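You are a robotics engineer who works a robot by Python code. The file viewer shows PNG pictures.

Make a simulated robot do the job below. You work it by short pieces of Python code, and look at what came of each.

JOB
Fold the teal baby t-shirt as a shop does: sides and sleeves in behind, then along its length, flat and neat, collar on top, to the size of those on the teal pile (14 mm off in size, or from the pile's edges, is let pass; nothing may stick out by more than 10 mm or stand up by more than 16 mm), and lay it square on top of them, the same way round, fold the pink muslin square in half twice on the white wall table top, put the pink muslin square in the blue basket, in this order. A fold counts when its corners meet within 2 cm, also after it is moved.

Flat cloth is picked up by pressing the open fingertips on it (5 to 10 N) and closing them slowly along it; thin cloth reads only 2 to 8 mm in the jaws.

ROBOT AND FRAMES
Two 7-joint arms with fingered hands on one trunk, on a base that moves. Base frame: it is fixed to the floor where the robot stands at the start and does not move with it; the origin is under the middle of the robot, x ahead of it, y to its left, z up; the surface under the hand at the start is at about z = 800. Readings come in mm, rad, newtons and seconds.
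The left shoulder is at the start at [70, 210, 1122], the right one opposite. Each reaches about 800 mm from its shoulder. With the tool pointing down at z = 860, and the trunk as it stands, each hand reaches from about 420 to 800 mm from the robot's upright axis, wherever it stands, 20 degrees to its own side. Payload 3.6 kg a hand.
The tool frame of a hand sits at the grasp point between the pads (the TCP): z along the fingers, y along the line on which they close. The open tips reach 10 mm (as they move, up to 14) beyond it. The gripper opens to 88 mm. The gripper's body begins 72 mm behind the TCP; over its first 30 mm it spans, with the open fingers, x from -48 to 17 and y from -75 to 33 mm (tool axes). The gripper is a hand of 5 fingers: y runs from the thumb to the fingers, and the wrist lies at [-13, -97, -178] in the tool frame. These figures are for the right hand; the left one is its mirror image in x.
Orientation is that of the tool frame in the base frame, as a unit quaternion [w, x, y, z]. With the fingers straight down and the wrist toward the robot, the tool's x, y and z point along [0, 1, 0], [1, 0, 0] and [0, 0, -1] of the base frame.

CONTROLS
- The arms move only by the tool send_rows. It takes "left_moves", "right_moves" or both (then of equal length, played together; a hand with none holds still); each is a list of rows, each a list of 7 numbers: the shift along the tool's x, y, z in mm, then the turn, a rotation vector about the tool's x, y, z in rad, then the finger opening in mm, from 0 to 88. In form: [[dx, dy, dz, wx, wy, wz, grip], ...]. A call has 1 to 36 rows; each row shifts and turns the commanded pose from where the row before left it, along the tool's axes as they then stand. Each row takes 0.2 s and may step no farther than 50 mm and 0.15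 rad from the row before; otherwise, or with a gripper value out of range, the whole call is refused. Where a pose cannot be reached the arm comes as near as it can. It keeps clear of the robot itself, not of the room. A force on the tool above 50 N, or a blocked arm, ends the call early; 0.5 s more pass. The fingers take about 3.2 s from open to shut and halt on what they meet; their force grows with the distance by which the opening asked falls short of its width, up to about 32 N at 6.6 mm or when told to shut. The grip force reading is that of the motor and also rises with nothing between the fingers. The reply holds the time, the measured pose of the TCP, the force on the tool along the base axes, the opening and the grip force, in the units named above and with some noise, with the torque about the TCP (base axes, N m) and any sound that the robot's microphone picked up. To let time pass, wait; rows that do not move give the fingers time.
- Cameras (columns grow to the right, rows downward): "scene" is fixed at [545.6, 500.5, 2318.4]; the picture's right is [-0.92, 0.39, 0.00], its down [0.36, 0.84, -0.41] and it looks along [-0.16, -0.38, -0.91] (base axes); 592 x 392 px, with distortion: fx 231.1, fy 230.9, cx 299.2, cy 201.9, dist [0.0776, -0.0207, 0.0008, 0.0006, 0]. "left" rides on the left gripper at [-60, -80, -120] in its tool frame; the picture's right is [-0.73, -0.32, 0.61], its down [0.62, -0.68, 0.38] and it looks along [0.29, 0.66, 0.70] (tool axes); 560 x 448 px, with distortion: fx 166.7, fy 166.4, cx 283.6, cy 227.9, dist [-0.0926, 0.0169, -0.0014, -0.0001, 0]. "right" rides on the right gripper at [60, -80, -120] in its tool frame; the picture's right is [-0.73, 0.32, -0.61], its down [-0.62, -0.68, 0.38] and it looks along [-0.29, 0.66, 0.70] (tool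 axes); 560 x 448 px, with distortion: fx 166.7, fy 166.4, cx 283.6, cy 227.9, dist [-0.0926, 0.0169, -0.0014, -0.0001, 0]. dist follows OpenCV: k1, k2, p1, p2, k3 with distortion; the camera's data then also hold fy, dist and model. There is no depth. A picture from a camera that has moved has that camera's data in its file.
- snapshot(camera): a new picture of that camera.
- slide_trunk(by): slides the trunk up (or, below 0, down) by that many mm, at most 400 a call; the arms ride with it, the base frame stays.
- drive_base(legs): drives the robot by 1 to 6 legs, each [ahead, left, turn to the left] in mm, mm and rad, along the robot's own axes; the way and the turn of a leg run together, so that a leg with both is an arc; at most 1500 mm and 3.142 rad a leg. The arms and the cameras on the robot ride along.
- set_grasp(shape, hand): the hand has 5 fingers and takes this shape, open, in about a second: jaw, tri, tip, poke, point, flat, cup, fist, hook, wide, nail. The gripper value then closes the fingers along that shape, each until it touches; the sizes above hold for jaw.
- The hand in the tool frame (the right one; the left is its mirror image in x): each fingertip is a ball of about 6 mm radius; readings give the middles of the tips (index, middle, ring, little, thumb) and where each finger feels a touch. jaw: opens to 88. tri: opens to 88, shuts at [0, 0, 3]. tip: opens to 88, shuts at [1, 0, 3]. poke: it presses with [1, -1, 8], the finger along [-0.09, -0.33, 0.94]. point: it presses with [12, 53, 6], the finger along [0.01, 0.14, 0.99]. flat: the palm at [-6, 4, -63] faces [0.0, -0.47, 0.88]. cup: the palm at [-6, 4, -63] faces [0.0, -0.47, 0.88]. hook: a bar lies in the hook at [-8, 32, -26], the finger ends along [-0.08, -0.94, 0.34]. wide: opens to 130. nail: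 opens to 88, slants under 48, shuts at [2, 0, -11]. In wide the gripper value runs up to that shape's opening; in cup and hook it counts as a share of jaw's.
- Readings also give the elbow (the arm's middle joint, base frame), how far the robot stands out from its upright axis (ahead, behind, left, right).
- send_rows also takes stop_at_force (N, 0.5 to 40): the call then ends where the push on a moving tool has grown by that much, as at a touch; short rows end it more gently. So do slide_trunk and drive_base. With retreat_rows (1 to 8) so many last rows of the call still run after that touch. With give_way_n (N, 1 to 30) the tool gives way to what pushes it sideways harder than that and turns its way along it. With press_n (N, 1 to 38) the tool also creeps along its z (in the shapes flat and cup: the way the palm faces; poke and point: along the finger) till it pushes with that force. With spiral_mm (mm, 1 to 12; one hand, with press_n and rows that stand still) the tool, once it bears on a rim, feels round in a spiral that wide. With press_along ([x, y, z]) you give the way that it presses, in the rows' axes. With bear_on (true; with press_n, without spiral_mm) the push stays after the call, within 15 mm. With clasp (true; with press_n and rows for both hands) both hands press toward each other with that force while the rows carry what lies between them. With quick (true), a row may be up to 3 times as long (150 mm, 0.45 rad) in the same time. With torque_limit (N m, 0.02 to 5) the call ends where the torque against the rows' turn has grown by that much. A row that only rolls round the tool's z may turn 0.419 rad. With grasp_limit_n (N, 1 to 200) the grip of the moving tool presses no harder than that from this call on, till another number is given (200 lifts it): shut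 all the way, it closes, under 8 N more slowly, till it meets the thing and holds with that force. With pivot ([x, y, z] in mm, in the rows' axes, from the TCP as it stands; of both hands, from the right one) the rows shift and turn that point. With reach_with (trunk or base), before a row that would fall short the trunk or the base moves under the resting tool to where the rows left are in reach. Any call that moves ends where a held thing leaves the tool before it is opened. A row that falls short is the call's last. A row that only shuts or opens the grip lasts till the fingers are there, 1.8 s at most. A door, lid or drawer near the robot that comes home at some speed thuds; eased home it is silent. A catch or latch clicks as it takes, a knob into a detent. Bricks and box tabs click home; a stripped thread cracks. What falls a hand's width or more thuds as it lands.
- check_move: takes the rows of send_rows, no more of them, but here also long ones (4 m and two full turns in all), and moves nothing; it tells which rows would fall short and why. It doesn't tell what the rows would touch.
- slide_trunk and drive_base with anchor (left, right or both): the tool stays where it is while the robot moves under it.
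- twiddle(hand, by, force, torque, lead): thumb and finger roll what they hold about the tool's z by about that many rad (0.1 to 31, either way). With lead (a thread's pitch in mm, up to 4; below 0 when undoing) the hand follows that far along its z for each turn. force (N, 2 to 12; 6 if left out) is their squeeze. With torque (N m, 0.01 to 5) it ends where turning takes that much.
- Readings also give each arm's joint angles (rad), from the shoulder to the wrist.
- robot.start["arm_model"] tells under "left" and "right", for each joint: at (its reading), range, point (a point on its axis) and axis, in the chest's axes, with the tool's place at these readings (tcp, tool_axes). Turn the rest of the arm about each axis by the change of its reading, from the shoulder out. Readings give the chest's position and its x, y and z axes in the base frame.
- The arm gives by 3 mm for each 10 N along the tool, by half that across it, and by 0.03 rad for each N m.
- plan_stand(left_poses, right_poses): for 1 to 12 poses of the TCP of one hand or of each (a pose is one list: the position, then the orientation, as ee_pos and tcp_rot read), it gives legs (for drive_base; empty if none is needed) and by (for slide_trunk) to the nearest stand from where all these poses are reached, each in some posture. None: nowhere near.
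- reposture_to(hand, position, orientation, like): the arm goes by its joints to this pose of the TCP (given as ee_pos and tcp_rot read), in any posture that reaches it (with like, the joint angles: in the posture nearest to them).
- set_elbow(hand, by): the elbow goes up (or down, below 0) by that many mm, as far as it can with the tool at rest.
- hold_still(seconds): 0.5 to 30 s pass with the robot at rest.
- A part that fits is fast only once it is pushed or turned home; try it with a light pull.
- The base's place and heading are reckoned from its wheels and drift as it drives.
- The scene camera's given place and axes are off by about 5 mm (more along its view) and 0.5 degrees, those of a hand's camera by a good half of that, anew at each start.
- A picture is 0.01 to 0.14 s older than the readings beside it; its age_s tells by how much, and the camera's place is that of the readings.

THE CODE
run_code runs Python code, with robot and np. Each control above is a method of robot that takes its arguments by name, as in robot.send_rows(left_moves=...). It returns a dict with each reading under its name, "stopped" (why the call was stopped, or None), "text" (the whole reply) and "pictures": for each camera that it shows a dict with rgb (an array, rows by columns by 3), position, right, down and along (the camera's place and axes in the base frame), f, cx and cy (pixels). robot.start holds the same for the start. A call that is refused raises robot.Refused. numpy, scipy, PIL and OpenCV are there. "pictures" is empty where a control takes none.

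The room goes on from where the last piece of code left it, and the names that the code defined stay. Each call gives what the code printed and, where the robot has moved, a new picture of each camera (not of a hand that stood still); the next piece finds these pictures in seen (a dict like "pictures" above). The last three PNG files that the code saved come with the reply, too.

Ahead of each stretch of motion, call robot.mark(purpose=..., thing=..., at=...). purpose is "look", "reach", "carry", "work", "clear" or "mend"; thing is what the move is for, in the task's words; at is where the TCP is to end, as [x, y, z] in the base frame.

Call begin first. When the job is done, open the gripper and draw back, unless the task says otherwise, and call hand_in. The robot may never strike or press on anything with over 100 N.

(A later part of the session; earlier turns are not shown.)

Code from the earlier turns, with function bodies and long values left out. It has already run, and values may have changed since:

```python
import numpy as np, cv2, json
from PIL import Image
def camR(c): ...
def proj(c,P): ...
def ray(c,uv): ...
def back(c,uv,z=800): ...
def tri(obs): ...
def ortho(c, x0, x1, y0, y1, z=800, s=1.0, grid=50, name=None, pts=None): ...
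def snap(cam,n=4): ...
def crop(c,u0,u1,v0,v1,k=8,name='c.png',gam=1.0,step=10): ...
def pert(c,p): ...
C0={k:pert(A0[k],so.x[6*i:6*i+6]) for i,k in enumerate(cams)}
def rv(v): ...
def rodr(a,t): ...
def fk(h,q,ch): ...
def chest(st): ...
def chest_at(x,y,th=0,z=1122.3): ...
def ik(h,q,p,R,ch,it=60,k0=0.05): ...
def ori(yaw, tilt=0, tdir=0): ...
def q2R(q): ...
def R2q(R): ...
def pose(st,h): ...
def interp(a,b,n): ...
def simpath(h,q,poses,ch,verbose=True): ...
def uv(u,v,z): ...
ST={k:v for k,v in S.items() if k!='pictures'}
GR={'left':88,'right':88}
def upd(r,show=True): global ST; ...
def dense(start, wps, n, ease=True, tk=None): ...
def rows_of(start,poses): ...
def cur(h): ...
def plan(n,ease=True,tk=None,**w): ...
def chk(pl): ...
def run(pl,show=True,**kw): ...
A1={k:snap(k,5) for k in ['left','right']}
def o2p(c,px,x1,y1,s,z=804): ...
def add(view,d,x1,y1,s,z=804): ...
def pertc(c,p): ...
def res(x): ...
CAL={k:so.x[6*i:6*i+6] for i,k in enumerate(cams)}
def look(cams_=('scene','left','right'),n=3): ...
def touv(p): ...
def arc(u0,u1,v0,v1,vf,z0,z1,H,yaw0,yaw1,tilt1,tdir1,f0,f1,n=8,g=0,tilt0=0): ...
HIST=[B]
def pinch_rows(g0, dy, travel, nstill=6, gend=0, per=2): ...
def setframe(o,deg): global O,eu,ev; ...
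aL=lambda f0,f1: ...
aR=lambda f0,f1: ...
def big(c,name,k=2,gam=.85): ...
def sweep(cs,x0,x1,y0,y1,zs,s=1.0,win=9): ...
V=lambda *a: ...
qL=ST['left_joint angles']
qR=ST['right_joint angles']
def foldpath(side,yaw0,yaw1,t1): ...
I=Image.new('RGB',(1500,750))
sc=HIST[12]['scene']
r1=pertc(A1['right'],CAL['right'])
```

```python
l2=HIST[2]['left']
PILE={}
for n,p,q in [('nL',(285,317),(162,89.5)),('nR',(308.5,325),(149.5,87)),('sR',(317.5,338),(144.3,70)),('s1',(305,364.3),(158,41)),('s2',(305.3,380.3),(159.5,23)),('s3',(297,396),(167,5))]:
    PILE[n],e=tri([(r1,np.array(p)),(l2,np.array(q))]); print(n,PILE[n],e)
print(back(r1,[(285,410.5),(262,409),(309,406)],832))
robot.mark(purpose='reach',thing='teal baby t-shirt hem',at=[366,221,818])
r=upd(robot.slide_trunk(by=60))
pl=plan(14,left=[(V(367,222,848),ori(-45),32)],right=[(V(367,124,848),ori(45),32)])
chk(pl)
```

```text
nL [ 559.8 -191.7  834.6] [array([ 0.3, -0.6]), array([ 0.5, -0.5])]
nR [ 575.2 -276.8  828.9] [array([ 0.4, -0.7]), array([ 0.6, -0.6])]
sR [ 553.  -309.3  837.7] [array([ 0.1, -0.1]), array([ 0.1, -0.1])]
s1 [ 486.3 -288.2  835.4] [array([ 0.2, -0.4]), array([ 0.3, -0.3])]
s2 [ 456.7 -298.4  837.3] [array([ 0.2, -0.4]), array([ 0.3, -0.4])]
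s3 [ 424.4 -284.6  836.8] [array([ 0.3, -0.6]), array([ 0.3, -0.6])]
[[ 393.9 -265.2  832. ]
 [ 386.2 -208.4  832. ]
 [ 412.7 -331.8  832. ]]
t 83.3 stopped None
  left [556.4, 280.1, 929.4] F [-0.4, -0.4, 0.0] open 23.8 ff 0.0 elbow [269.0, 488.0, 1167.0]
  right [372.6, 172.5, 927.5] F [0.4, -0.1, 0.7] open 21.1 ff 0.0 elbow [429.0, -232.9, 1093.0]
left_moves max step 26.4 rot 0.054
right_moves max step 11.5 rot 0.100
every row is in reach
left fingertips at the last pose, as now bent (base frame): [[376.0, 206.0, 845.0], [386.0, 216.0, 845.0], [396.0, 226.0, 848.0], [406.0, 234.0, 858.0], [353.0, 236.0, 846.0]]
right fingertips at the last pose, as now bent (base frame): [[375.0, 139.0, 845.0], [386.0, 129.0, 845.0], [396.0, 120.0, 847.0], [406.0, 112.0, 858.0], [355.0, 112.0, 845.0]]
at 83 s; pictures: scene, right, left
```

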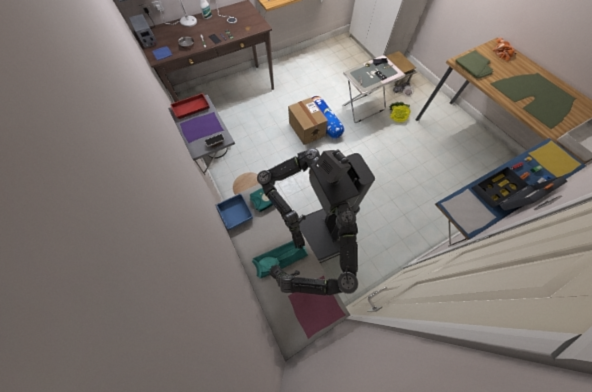

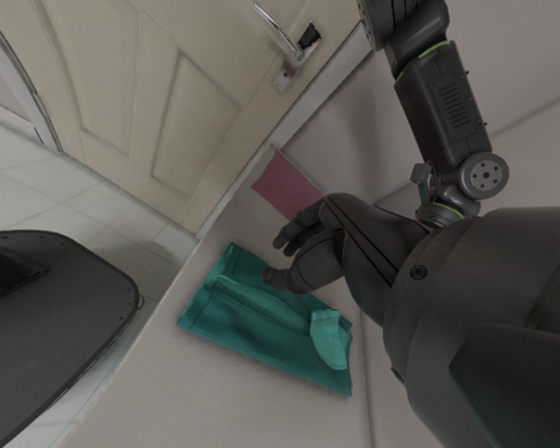

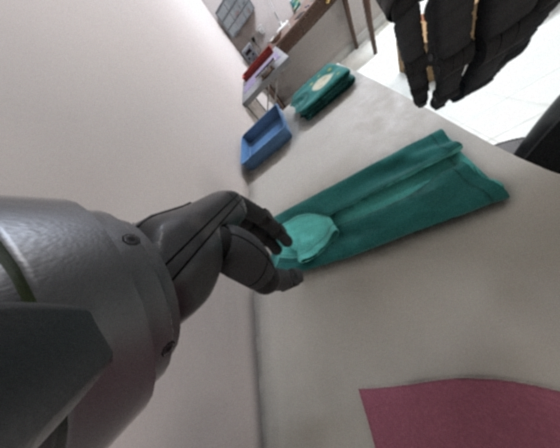

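```python
B=look(); HIST.append(B); H13=B
r=run(pl)
B=look(); HIST.append(B)
ortho(H13['right'],320,740,40,300,z=808,s=2.5,name='c1.png',grid=20)
big(B['left'],'c2.png');big(B['right'],'c3.png')
Z,C=sweep([H13['right'],H13['left']],340,700,100,270,list(range(798,840)))
print('   ',' '.join('%3d'%y for y in range(260,105,-8)))
for x in range(690,340,-15): print(x,' '.join(('%3d'%(Z[700-x,270-y]-800) if C[700-x,270-y]>.7 else '  .') for y in range(260,105,-8)))
```

```text
t 86.6 stopped None
  left [366.7, 222.6, 848.3] F [-0.3, -0.7, 0.8] open 30.9 ff 0.0 elbow [162.0, 517.0, 1160.0]
  right [366.5, 123.8, 848.3] F [-0.3, -0.1, 0.5] open 30.9 ff 0.2 elbow [408.0, -229.1, 1040.0]
  err left [-0.3  0.6  0.3] deg 0.3
  err right [-0.5 -0.2  0.3] deg 0.3
    260 252 244 236 228 220 212 204 196 188 180 172 164 156 148 140 132 124 116 108
690   0  -2  -2   .   .   .   .   .   .   .   .   .   .   .   .   .   .   .   .   .
675   .   .   .   .   .   .   .   .   .   .   .   .   .   .   .   .   .   .   .   .
660   .   .   .   .   .   .   .   .   .   4   .   .   .   .   .   .   .   .   .   1
645   .   .   .  15  15   .   .   .   .   .   .  25  25   .  32   .   .  12   .   .
630   .   .   .   .   .   .   .   .   .   .   .  28  27   .  16  16  15  14   3   3
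615   .   .  25  25  24   .   .   .   .   .   .  29  14  15  15  16   .   .   .   3
600   .   .   .   .   .   .   .   .   .  12   .   .  14  15  16  16   .   .   .   .
585   .   .   .  23   .  18  18  15  15  13  13  13  14  15  15  16   .   .   4   3
570   2   .   .   .  23  16  15   .   .   .  12  13  13  13  14   .   .   .   .   .
555   3   4   .  22   .   .   .   .   .  14  14  14  13  13   .   .  23   .   .   5
540   .   .   .   .   .   .   .   .  15  14  14  13  14   .   .   .   .   .   .   3
525   .   .   .   .   .   .   .   .   .   6   .  12   .   .   .   .  22  21   4   4
510  20  20   .   .   .   .   .   .   .   8   8   8   .   .   .   .  19  19   .   3
495   .   .   .   .   .   .   .   9   .   4  39  39   .   .   .   .  19  19   .   4
480   .   .   .   .   .   .   .   .  37  38  38  10  10   .  10   .  19  19  20   4
465   .   .   .   .   .   .  35  36   .  39   .  11  11  15   .  10  19  19  20   6
450   .   .   .   .   .   .   .  16   .   .   .  34   .  14   .   .  11  19  19   5
435   5   .   .   .   .   .   .   .   .   2   .  11  11  13   .   9   9   .   .   6
420   3   .   .   .   .   .   .   .   .  39   3  32  11  12   .  11  16  25  25   5
405   4   5   6   .   .   .   .   .   .  37   4   .  11  12  13   .  28   .   .   5
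390   3   5   5   .   .   .   .   .   .   .  33   .  12   .  14  16  16  16  16   .
375   1   3   4   .   .  14  13  14   .   .   .   .  11   .  15  15  38  13  15   .
360  -2   .   2   .   .  16   .  14   .   .   .   .   5   .   .   .  11  11   .   .
345  -2   1   6   6   6   5   4   3   0   .   .  21   5  16  12  31  32  32   8   8
at 87 s; pictures: scene, right, left, c1.png, c2.png, c3.png
```

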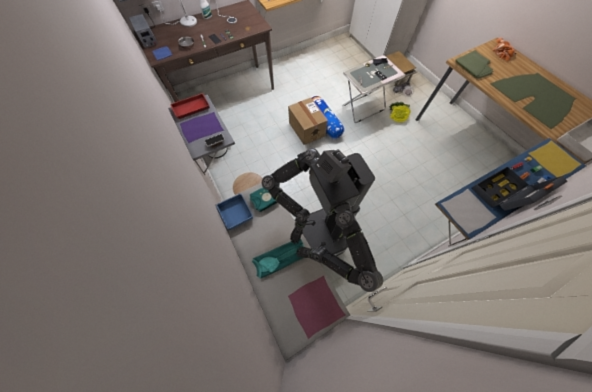

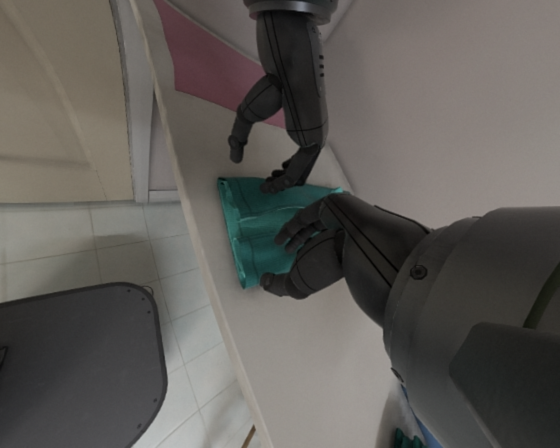

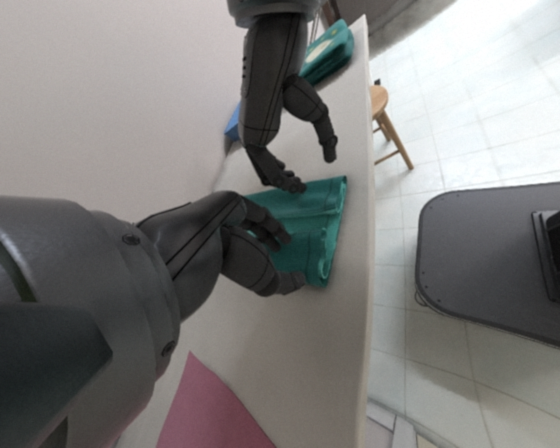

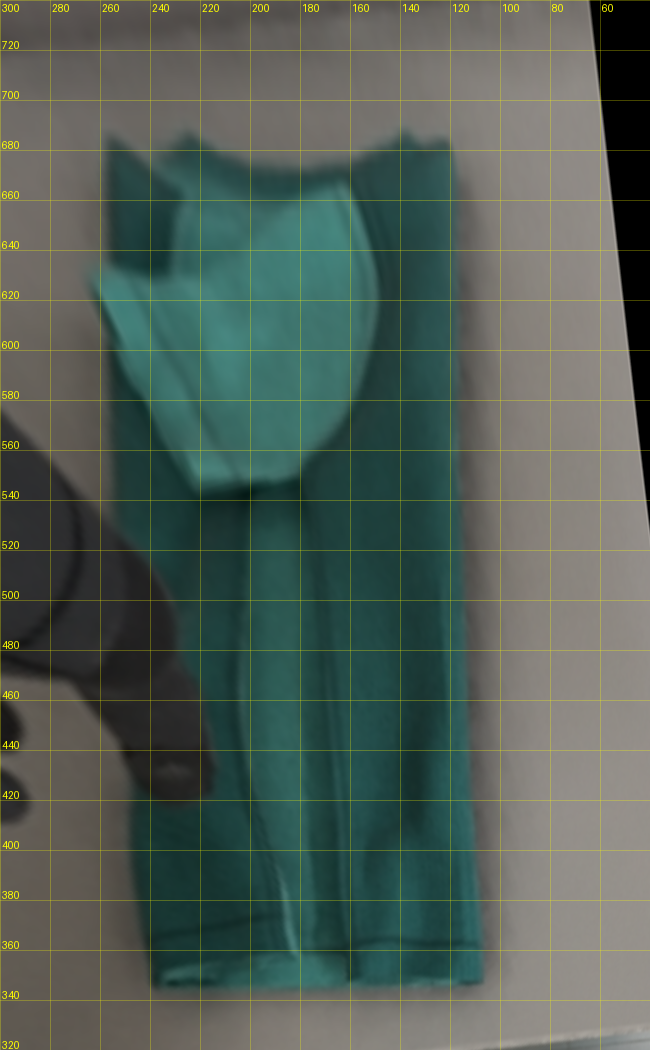

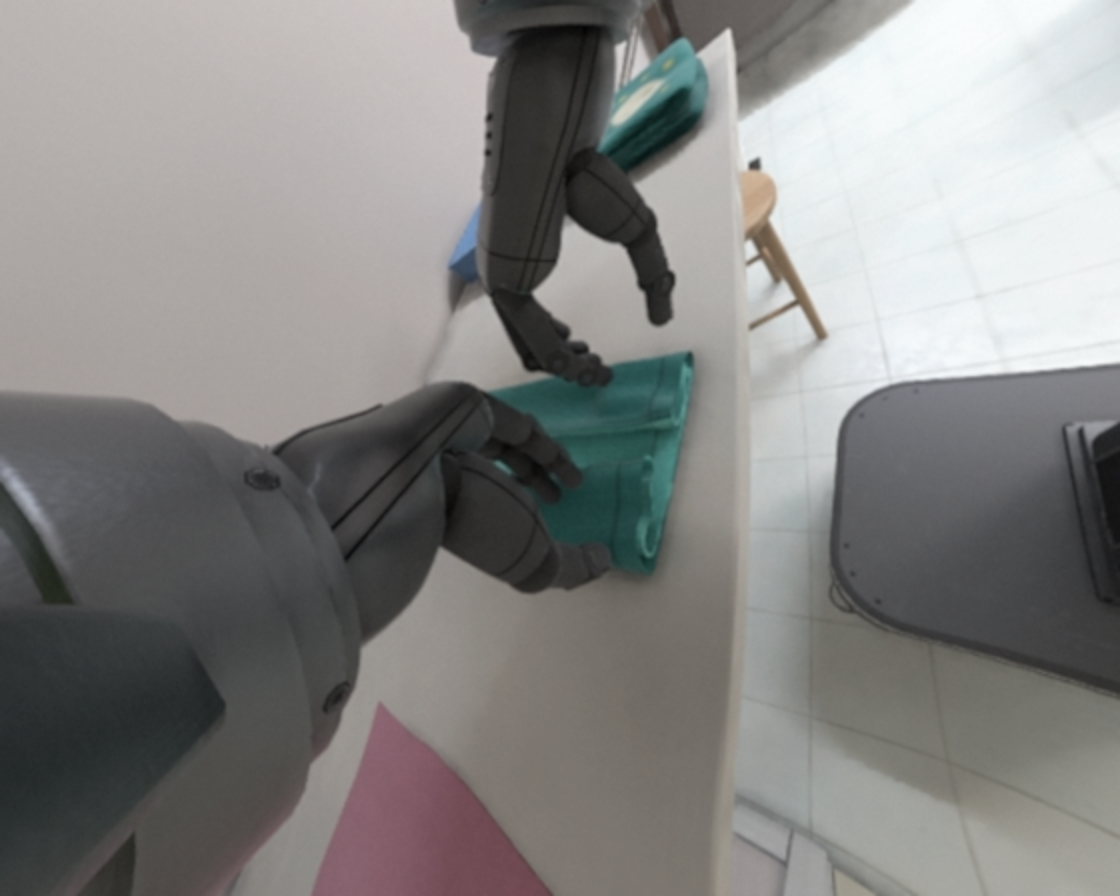

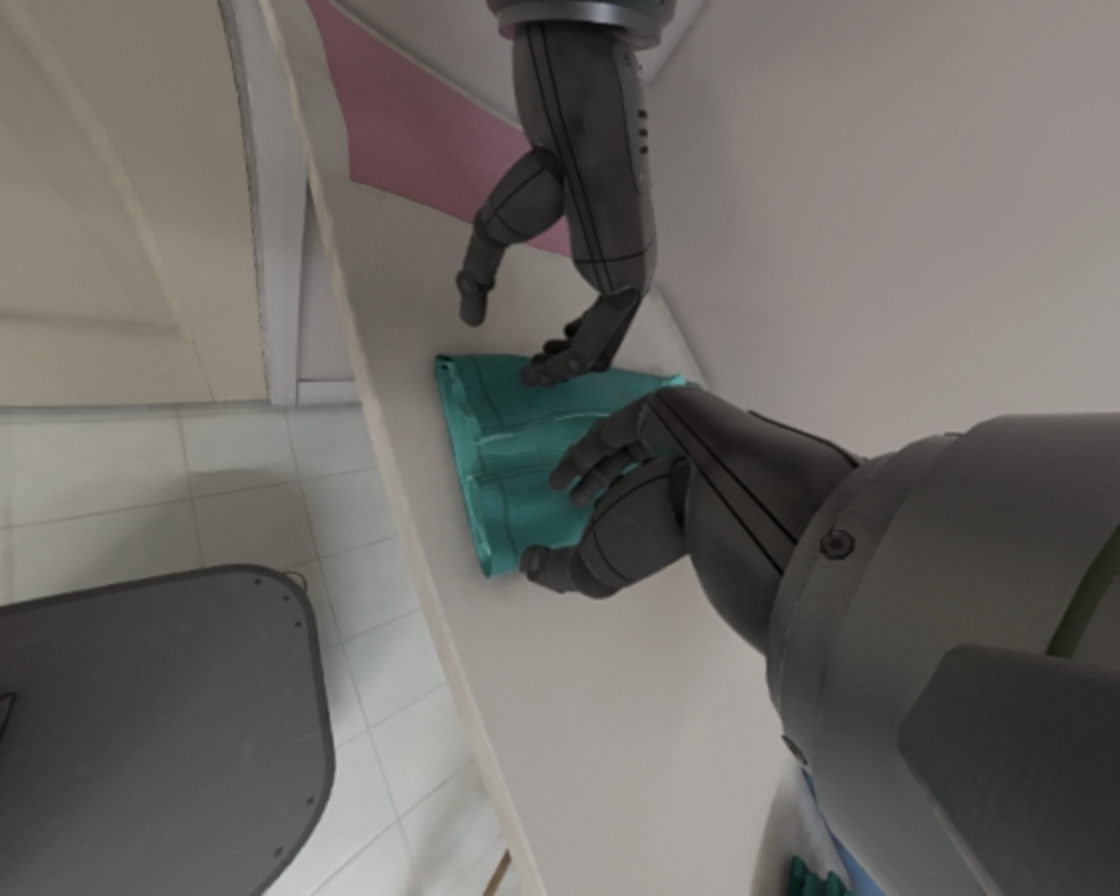

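```python
robot.mark(purpose='reach',thing='teal baby t-shirt hem',at=[367,219,813])
r=run(plan(5,left=[(V(367.5,218.5,817),ori(-45),32)],right=[(V(366.5,127,817),ori(45),32)]),show=False)
lr=pinch_rows(32,+1,8,nstill=4)
r=upd(robot.send_rows(left_moves=lr,right_moves=lr,press_n=7,grasp_limit_n=12)); GR.update(left=0,right=0)
print(r['left_fingertips'],r['right_fingertips'])
B=look(); HIST.append(B)
crop(B['left'],230,380,160,310,7,'c1.png',0.7,step=20); crop(B['right'],190,340,160,310,7,'c2.png',0.7,step=20)
ortho(B['scene'],300,740,40,300,z=806,s=2.5,name='c3.png',grid=20)
```

```text
t 95.3 stopped None
  left [372.9, 212.0, 812.0] F [-0.5, -0.4, 7.7] open 6.5 ff 11.7 elbow [193.0, 510.0, 1140.0]
  right [372.6, 132.7, 813.2] F [1.1, 0.4, 7.0] open 0.0 ff 12.1 elbow [398.0, -224.0, 1021.0]
[[-5.0, 8.8, 3.0], [8.3, 8.2, 2.3], [22.8, 4.9, 0.8], [35.8, 6.8, -10.2], [-0.2, -3.8, 1.2]] [[5.3, 4.5, 4.3], [-9.2, 5.8, 4.5], [-23.2, -2.0, 0.1], [-35.6, -0.1, -9.5], [0.0, -7.8, 3.7]]
at 95 s; pictures: scene, right, left, c1.png, c2.png, c3.png
```

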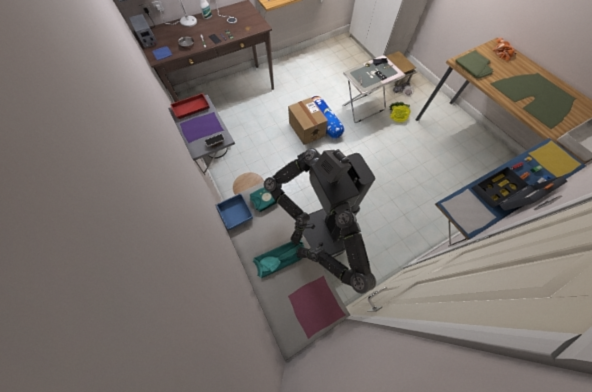

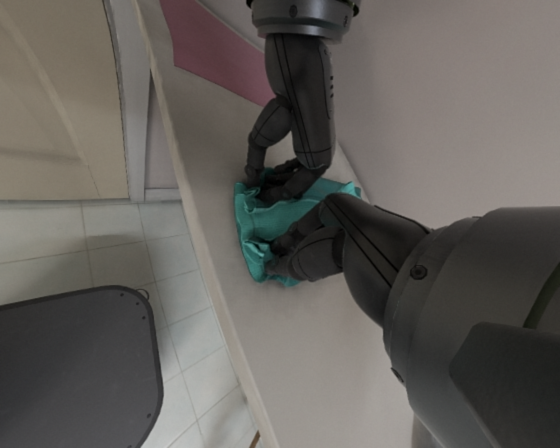

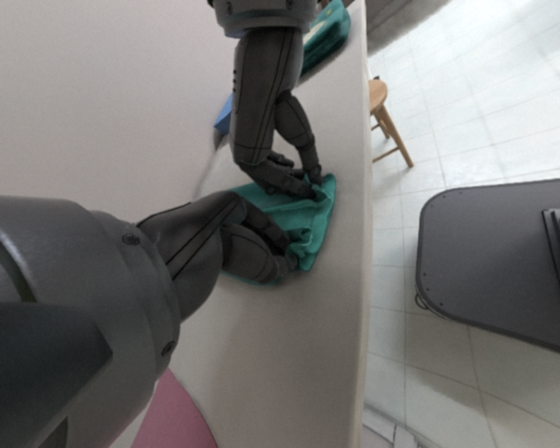

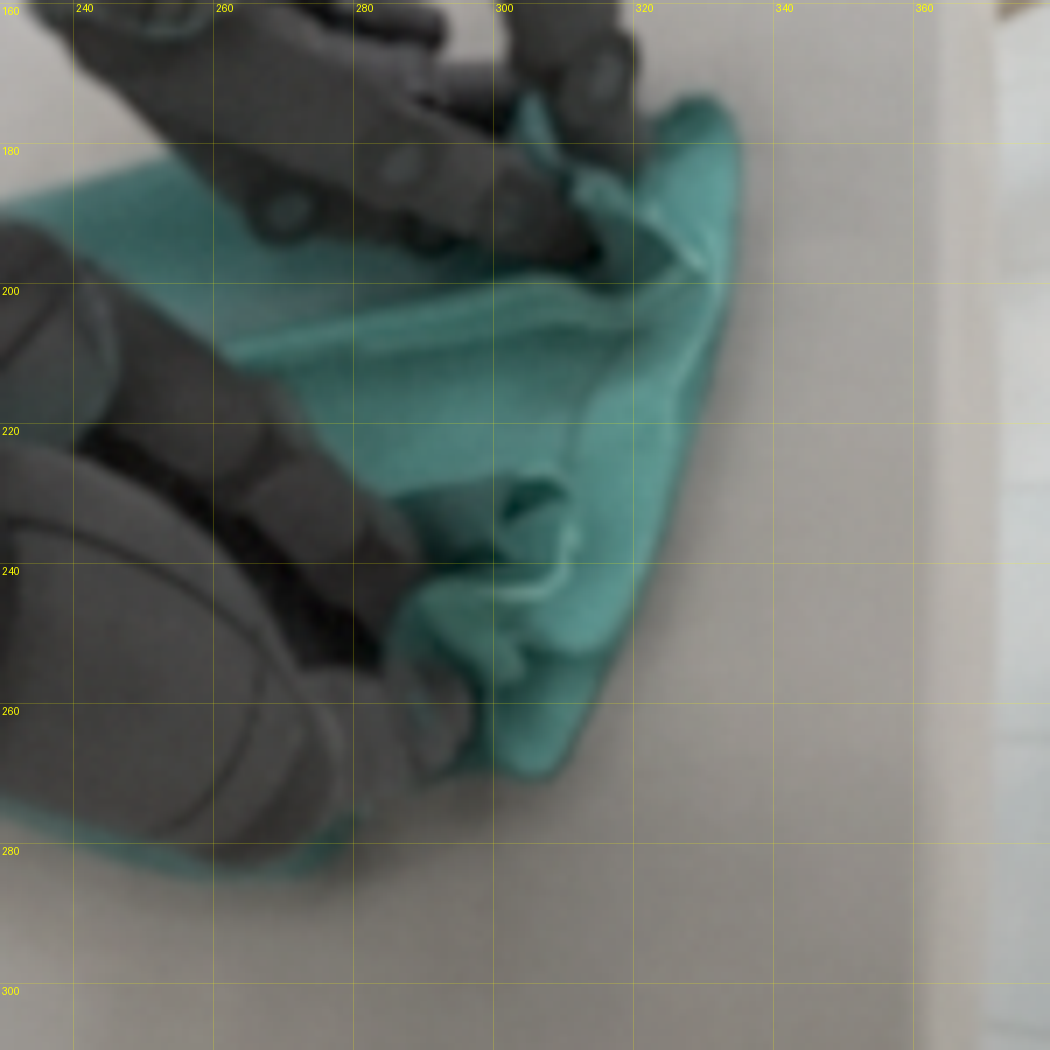

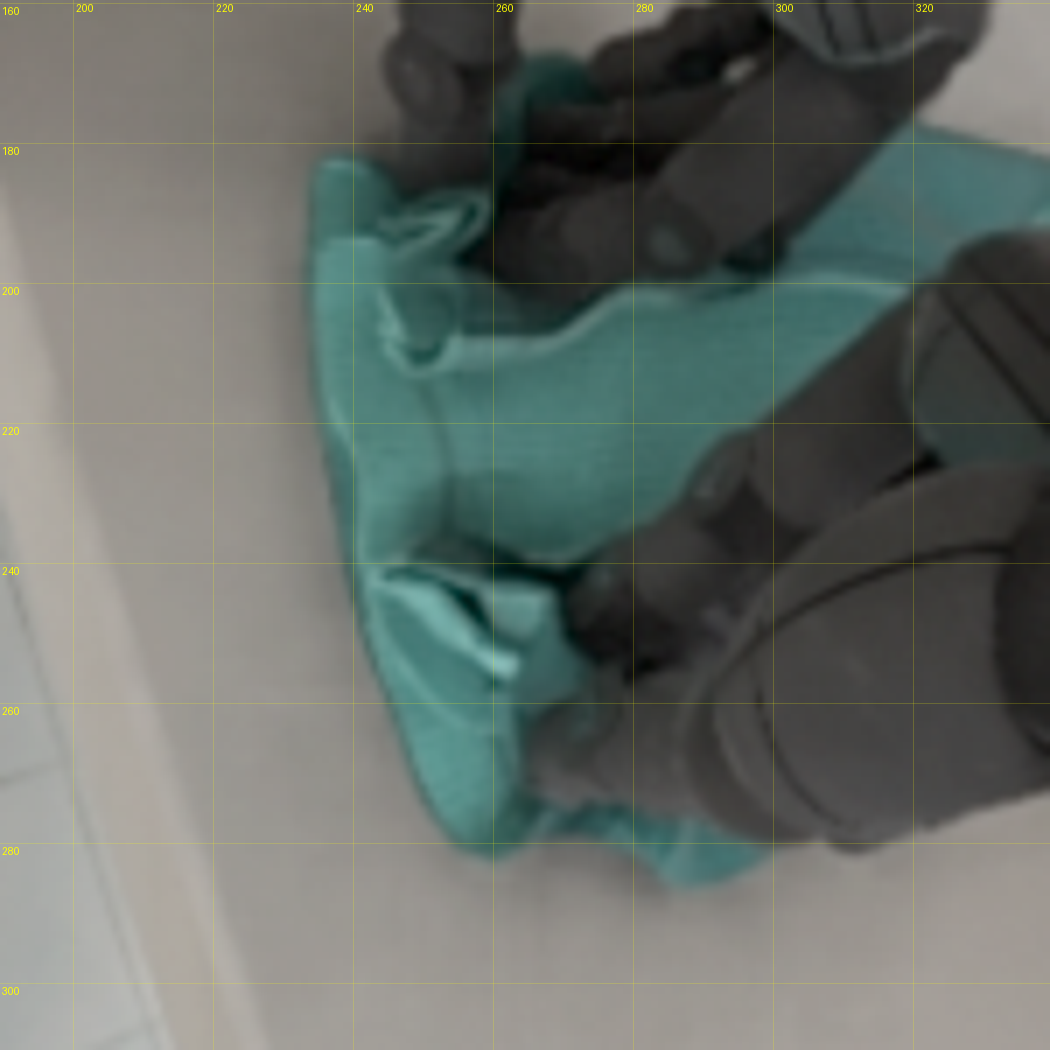

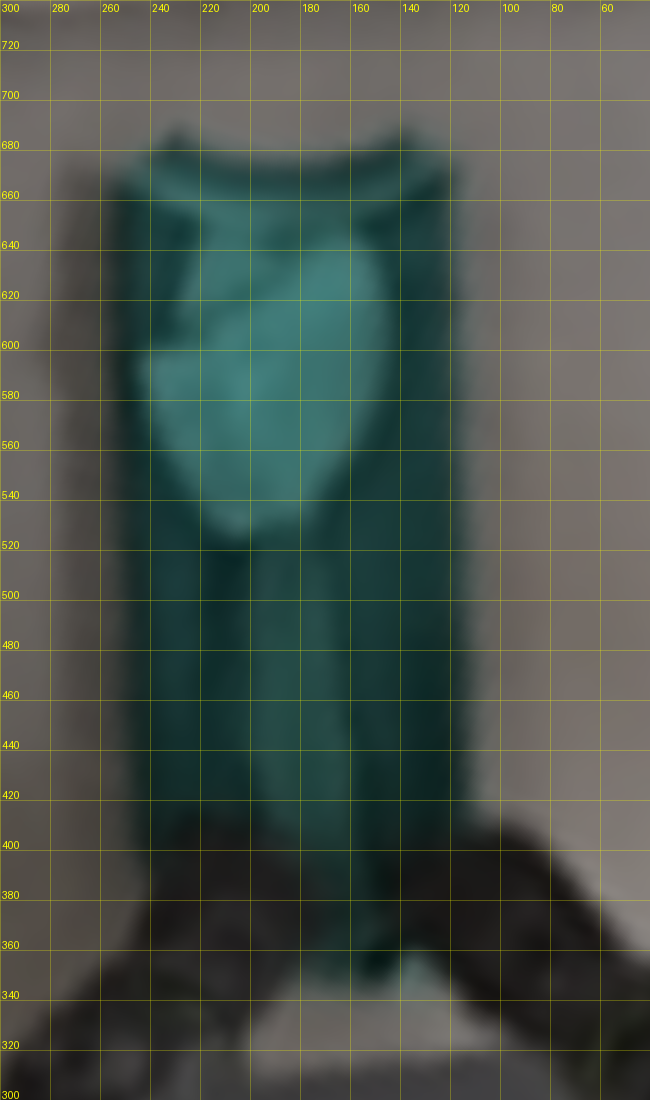

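```python
robot.mark(purpose='work',thing='teal baby t-shirt',at=[655,230,838])
pl_,Rl=pose(ST,'left'); pr,Rr=pose(ST,'right')
w=lambda p,R,s:[(p+[3,s*1,25],R,0),(p+[22,s*4+1,68],R,0)]
pl=plan(10,left=w(pl_,Rl,1),right=w(pr,Rr,-1)); chk(pl)
r=run(pl)
print(r['left_fingertips'],r['right_fingertips'])
B=look(); HIST.append(B)
crop(B['left'],200,400,130,330,5,'c1.png',0.7,step=20); crop(B['right'],170,370,130,330,5,'c2.png',0.7,step=20)
ortho(B['scene'],300,740,40,300,z=806,s=2.5,name='c3.png',grid=20)
```

```text
left_moves max step 12.2 rot 0.000
right_moves max step 12.2 rot 0.000
every row is in reach
left fingertips at the last pose, as now bent (base frame): [[397.0, 209.0, 875.0], [407.0, 218.0, 876.0], [415.0, 230.0, 877.0], [425.0, 239.0, 888.0], [392.0, 221.0, 877.0]]
right fingertips at the last pose, as now bent (base frame): [[394.0, 137.0, 874.0], [405.0, 128.0, 874.0], [410.0, 112.0, 878.0], [420.0, 104.0, 888.0], [389.0, 124.0, 874.0]]
t 97.7 stopped None
  left [395.4, 217.3, 878.4] F [-0.7, -0.7, -0.3] open 6.1 ff 11.8 elbow [175.0, 515.0, 1162.0]
  right [394.9, 129.9, 878.2] F [-0.2, -0.4, 0.3] open 0.0 ff 12.3 elbow [429.0, -223.0, 1091.0]
  err left [ 0.5  0.3 -1.6] deg 0.2
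  err right [ 0.3  0.2 -3. ] deg 0.1
[[-5.3, 9.9, 3.0], [8.3, 8.2, 2.3], [22.8, 4.9, 0.8], [35.8, 6.8, -10.2], [-0.2, -3.8, 1.2]] [[5.3, 4.5, 4.3], [-9.2, 5.8, 4.5], [-23.2, -2.0, 0.1], [-35.6, -0.1, -9.5], [0.0, -7.8, 3.7]]
at 98 s; pictures: scene, right, left, c1.png, c2.png, c3.png
```

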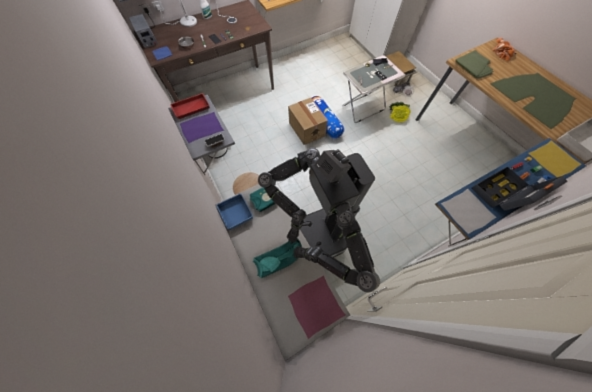

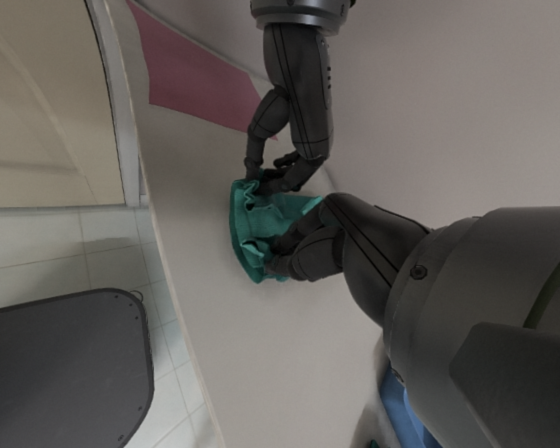

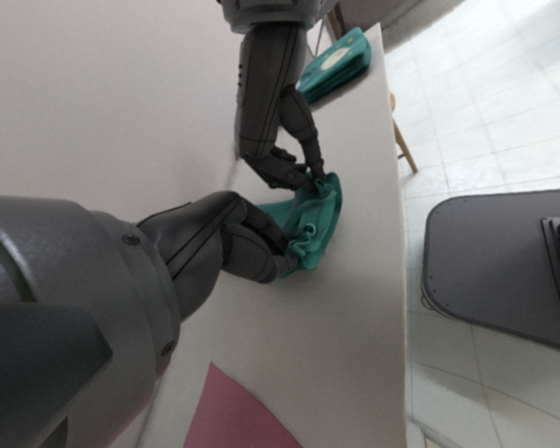

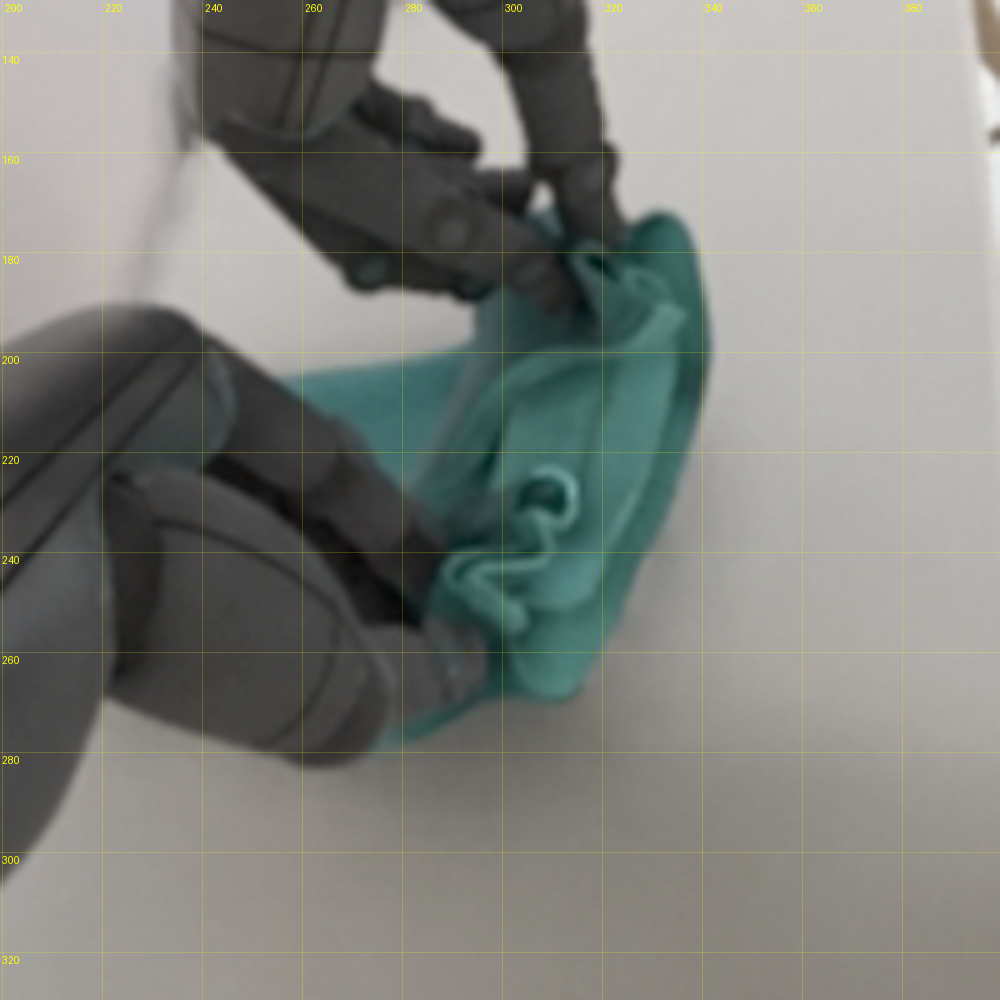

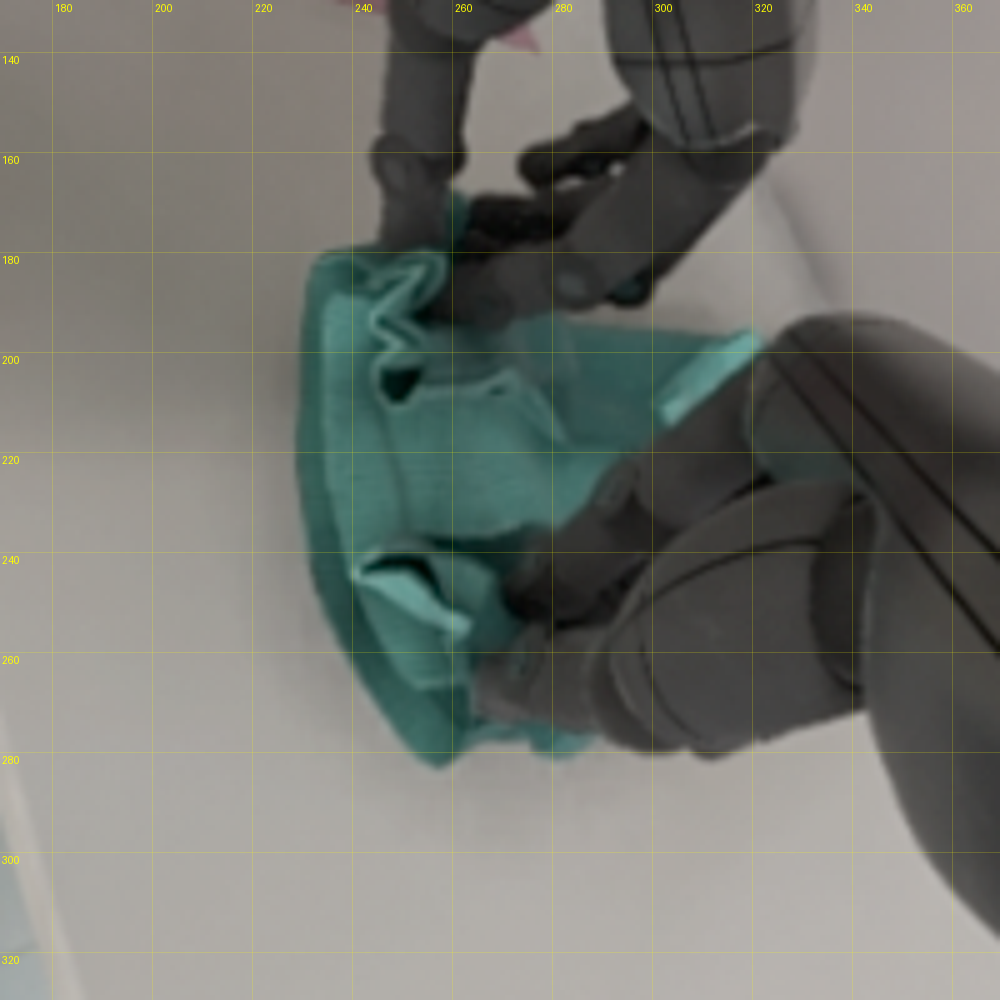

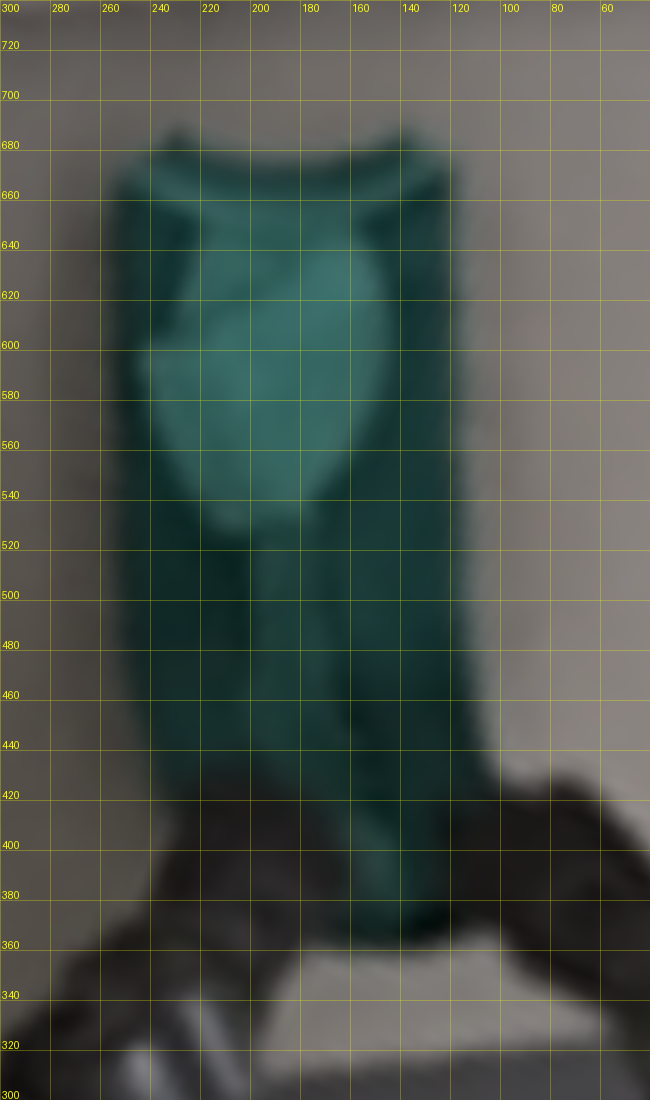

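```python
def lf(side,phs,xf=507,R0=128):
    s=1 if side=='left' else -1; out=[]
    for ph in phs:
        f=np.clip((ph-30)/150,0,1); a=np.radians(ph)
        Rr_=R0-6*np.sin(a)**2
        x=xf-Rr_*np.cos(a); z=811+27*f**2+Rr_*np.sin(a)
        yc=173.6+(186-173.6)*f
        out.append((V(x,yc+s*(44+3*f),z),ori(-s*(45-5*f),24*f,182),0))
    return out
pl=plan(30,left=lf('left',range(45,181,15)),right=lf('right',range(45,181,15))); chk(pl)
pl=plan(18,left=lf('left',range(45,136,15)),right=lf('right',range(45,136,15)))
r=run(pl)
B=look(); HIST.append(B)
big(B['left'],'c1.png');big(B['right'],'c2.png')
ortho(B['scene'],400,760,40,300,z=806,s=2.5,name='c3.png',grid=20)
```

```text
left_moves max step 18.2 rot 0.025
right_moves max step 18.2 rot 0.025
every row is in reach
left fingertips at the last pose, as now bent (base frame): [[637.0, 225.0, 834.0], [645.0, 236.0, 831.0], [651.0, 249.0, 829.0], [664.0, 258.0, 835.0], [632.0, 237.0, 838.0]]
right fingertips at the last pose, as now bent (base frame): [[633.0, 146.0, 834.0], [643.0, 136.0, 830.0], [647.0, 120.0, 832.0], [660.0, 111.0, 837.0], [628.0, 134.0, 836.0]]
t 101.9 stopped None
  left [595.3, 229.5, 912.1] F [-0.8, -0.6, 0.0] open 6.1 ff 12.3 elbow [331.0, 447.0, 1156.0]
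  right [595.8, 136.6, 911.7] F [-0.4, 0.6, 0.2] open 0.0 ff 11.9 elbow [437.0, -190.0, 1120.0]
  err left [-0.1  1.1 -0.5] deg 0.4
  err right [ 0.4  0.4 -0.9] deg 0.2
at 102 s; pictures: scene, right, left, c1.png, c2.png, c3.png
```

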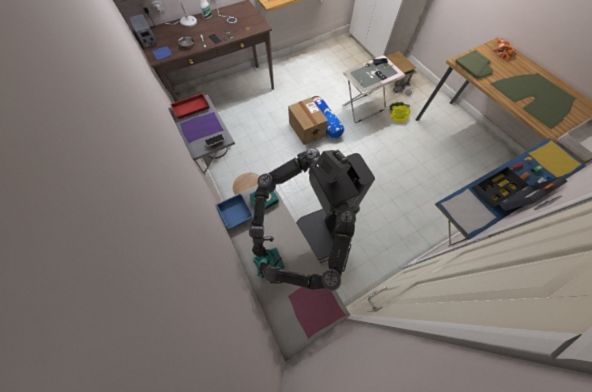

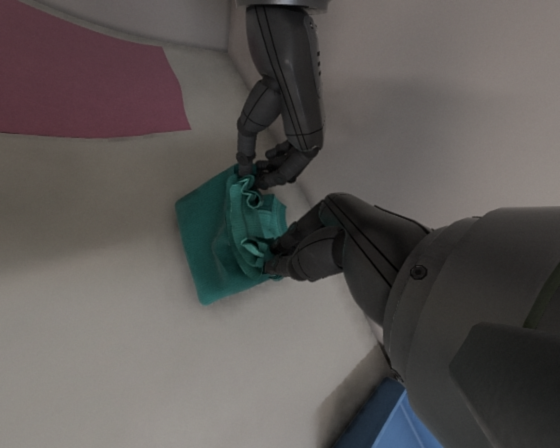

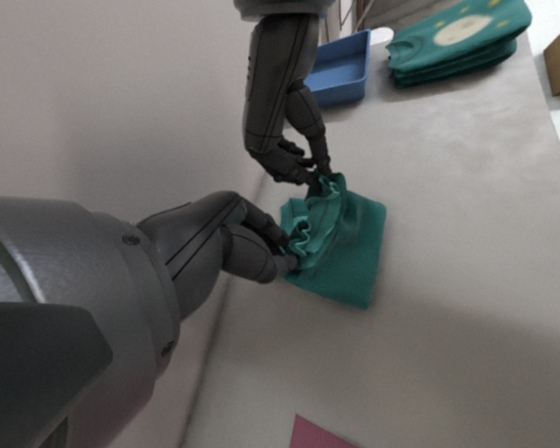

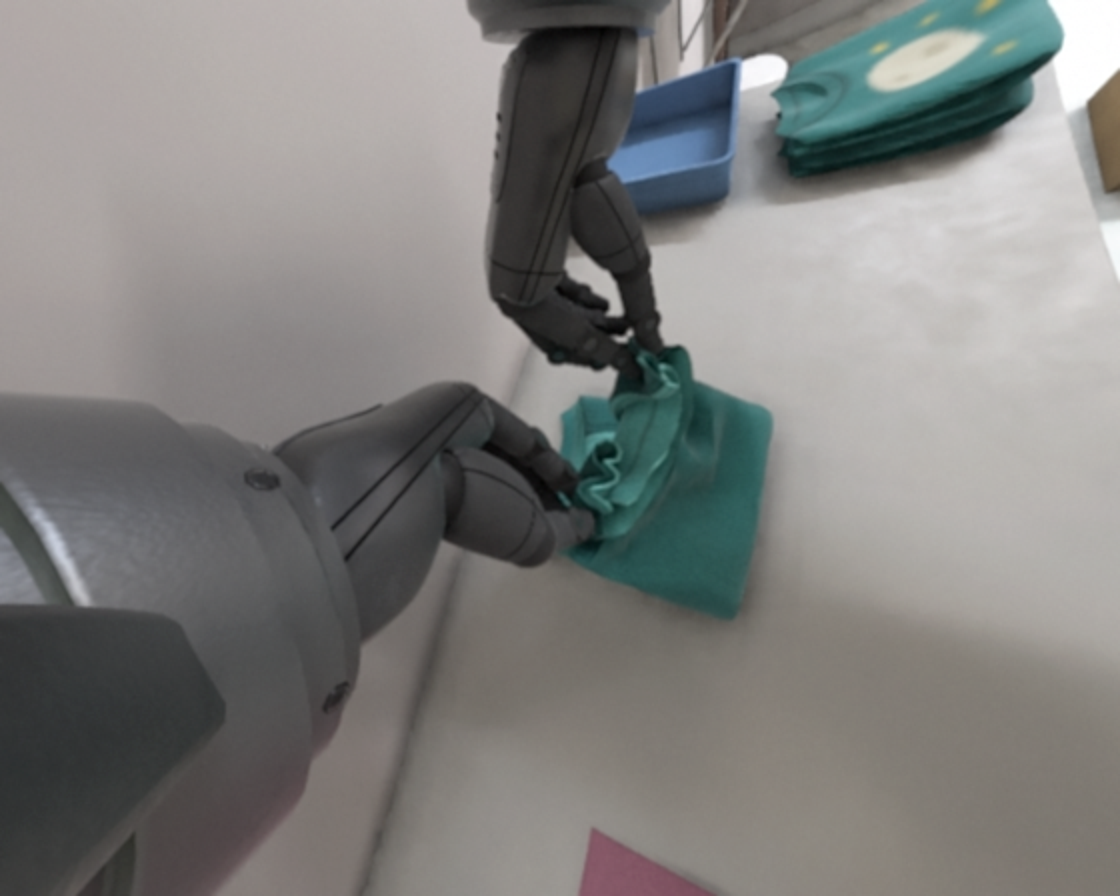

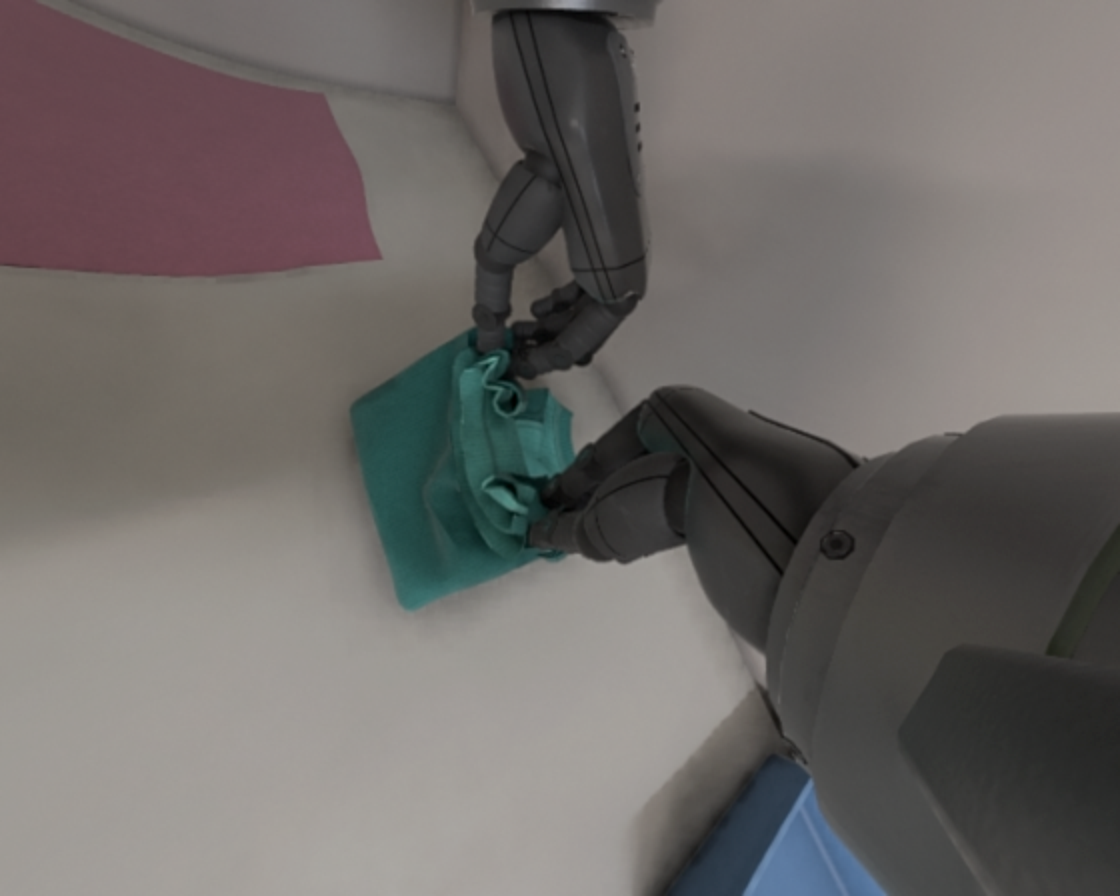

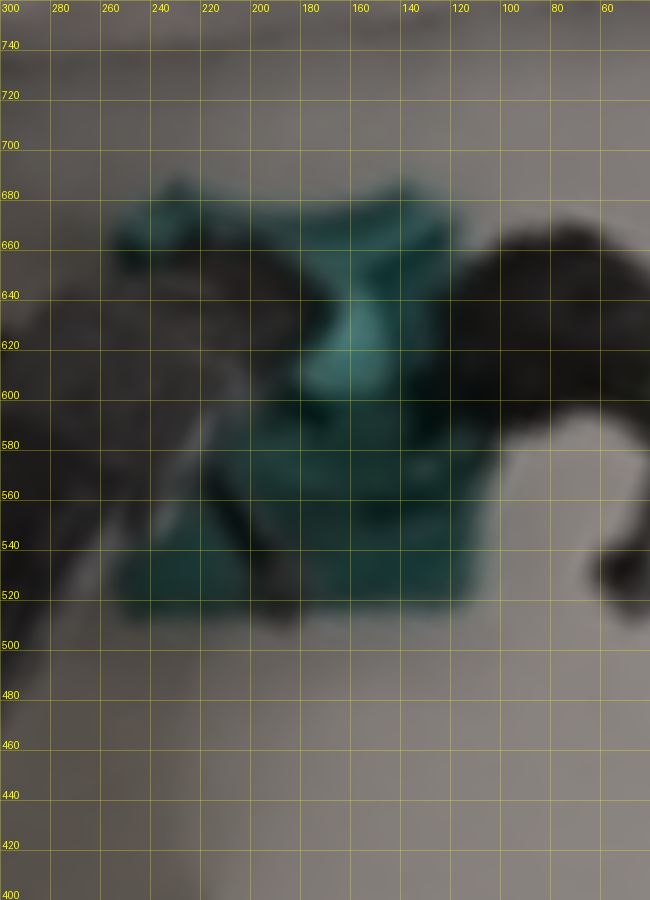

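```python
wl=[(V(614,231,884),ori(-41,21,182),0),(V(626,233,858),ori(-40,23,182),0),(V(631,235,838),ori(-40,24,182),0)]
wr=[(V(615,137,884),ori(41,21,182),0),(V(628,136,858),ori(40,23,182),0),(V(633,136,838),ori(40,24,182),0)]
r=run(plan(10,left=wl,right=wr))
B=look(); HIST.append(B)
crop(B['left'],230,450,130,350,5,'c1.png',0.7,step=20)
I=Image.new('RGB',(1560,900))
for k,cn in enumerate(['left','right']):
    I.paste(Image.fromarray(ortho(B[cn],460,760,50,310,z=812,s=3,grid=20)),(780*k,0))
I.save('c2.png')
ortho(B['scene'],400,760,40,300,z=810,s=2.5,name='c3.png',grid=20)
```

```text
t 104.7 stopped None
  left [631.3, 234.4, 837.9] F [-0.1, -1.0, 0.0] open 5.8 ff 12.3 elbow [374.0, 394.0, 1115.0]
  right [633.5, 135.8, 837.6] F [0.1, 0.0, 0.8] open 0.0 ff 11.7 elbow [409.0, -98.0, 1095.0]
  err left [ 0.3 -0.6 -0.1] deg 0.2
  err right [ 0.5 -0.2 -0.4] deg 0.7
at 105 s; pictures: scene, right, left, c1.png, c2.png, c3.png
```

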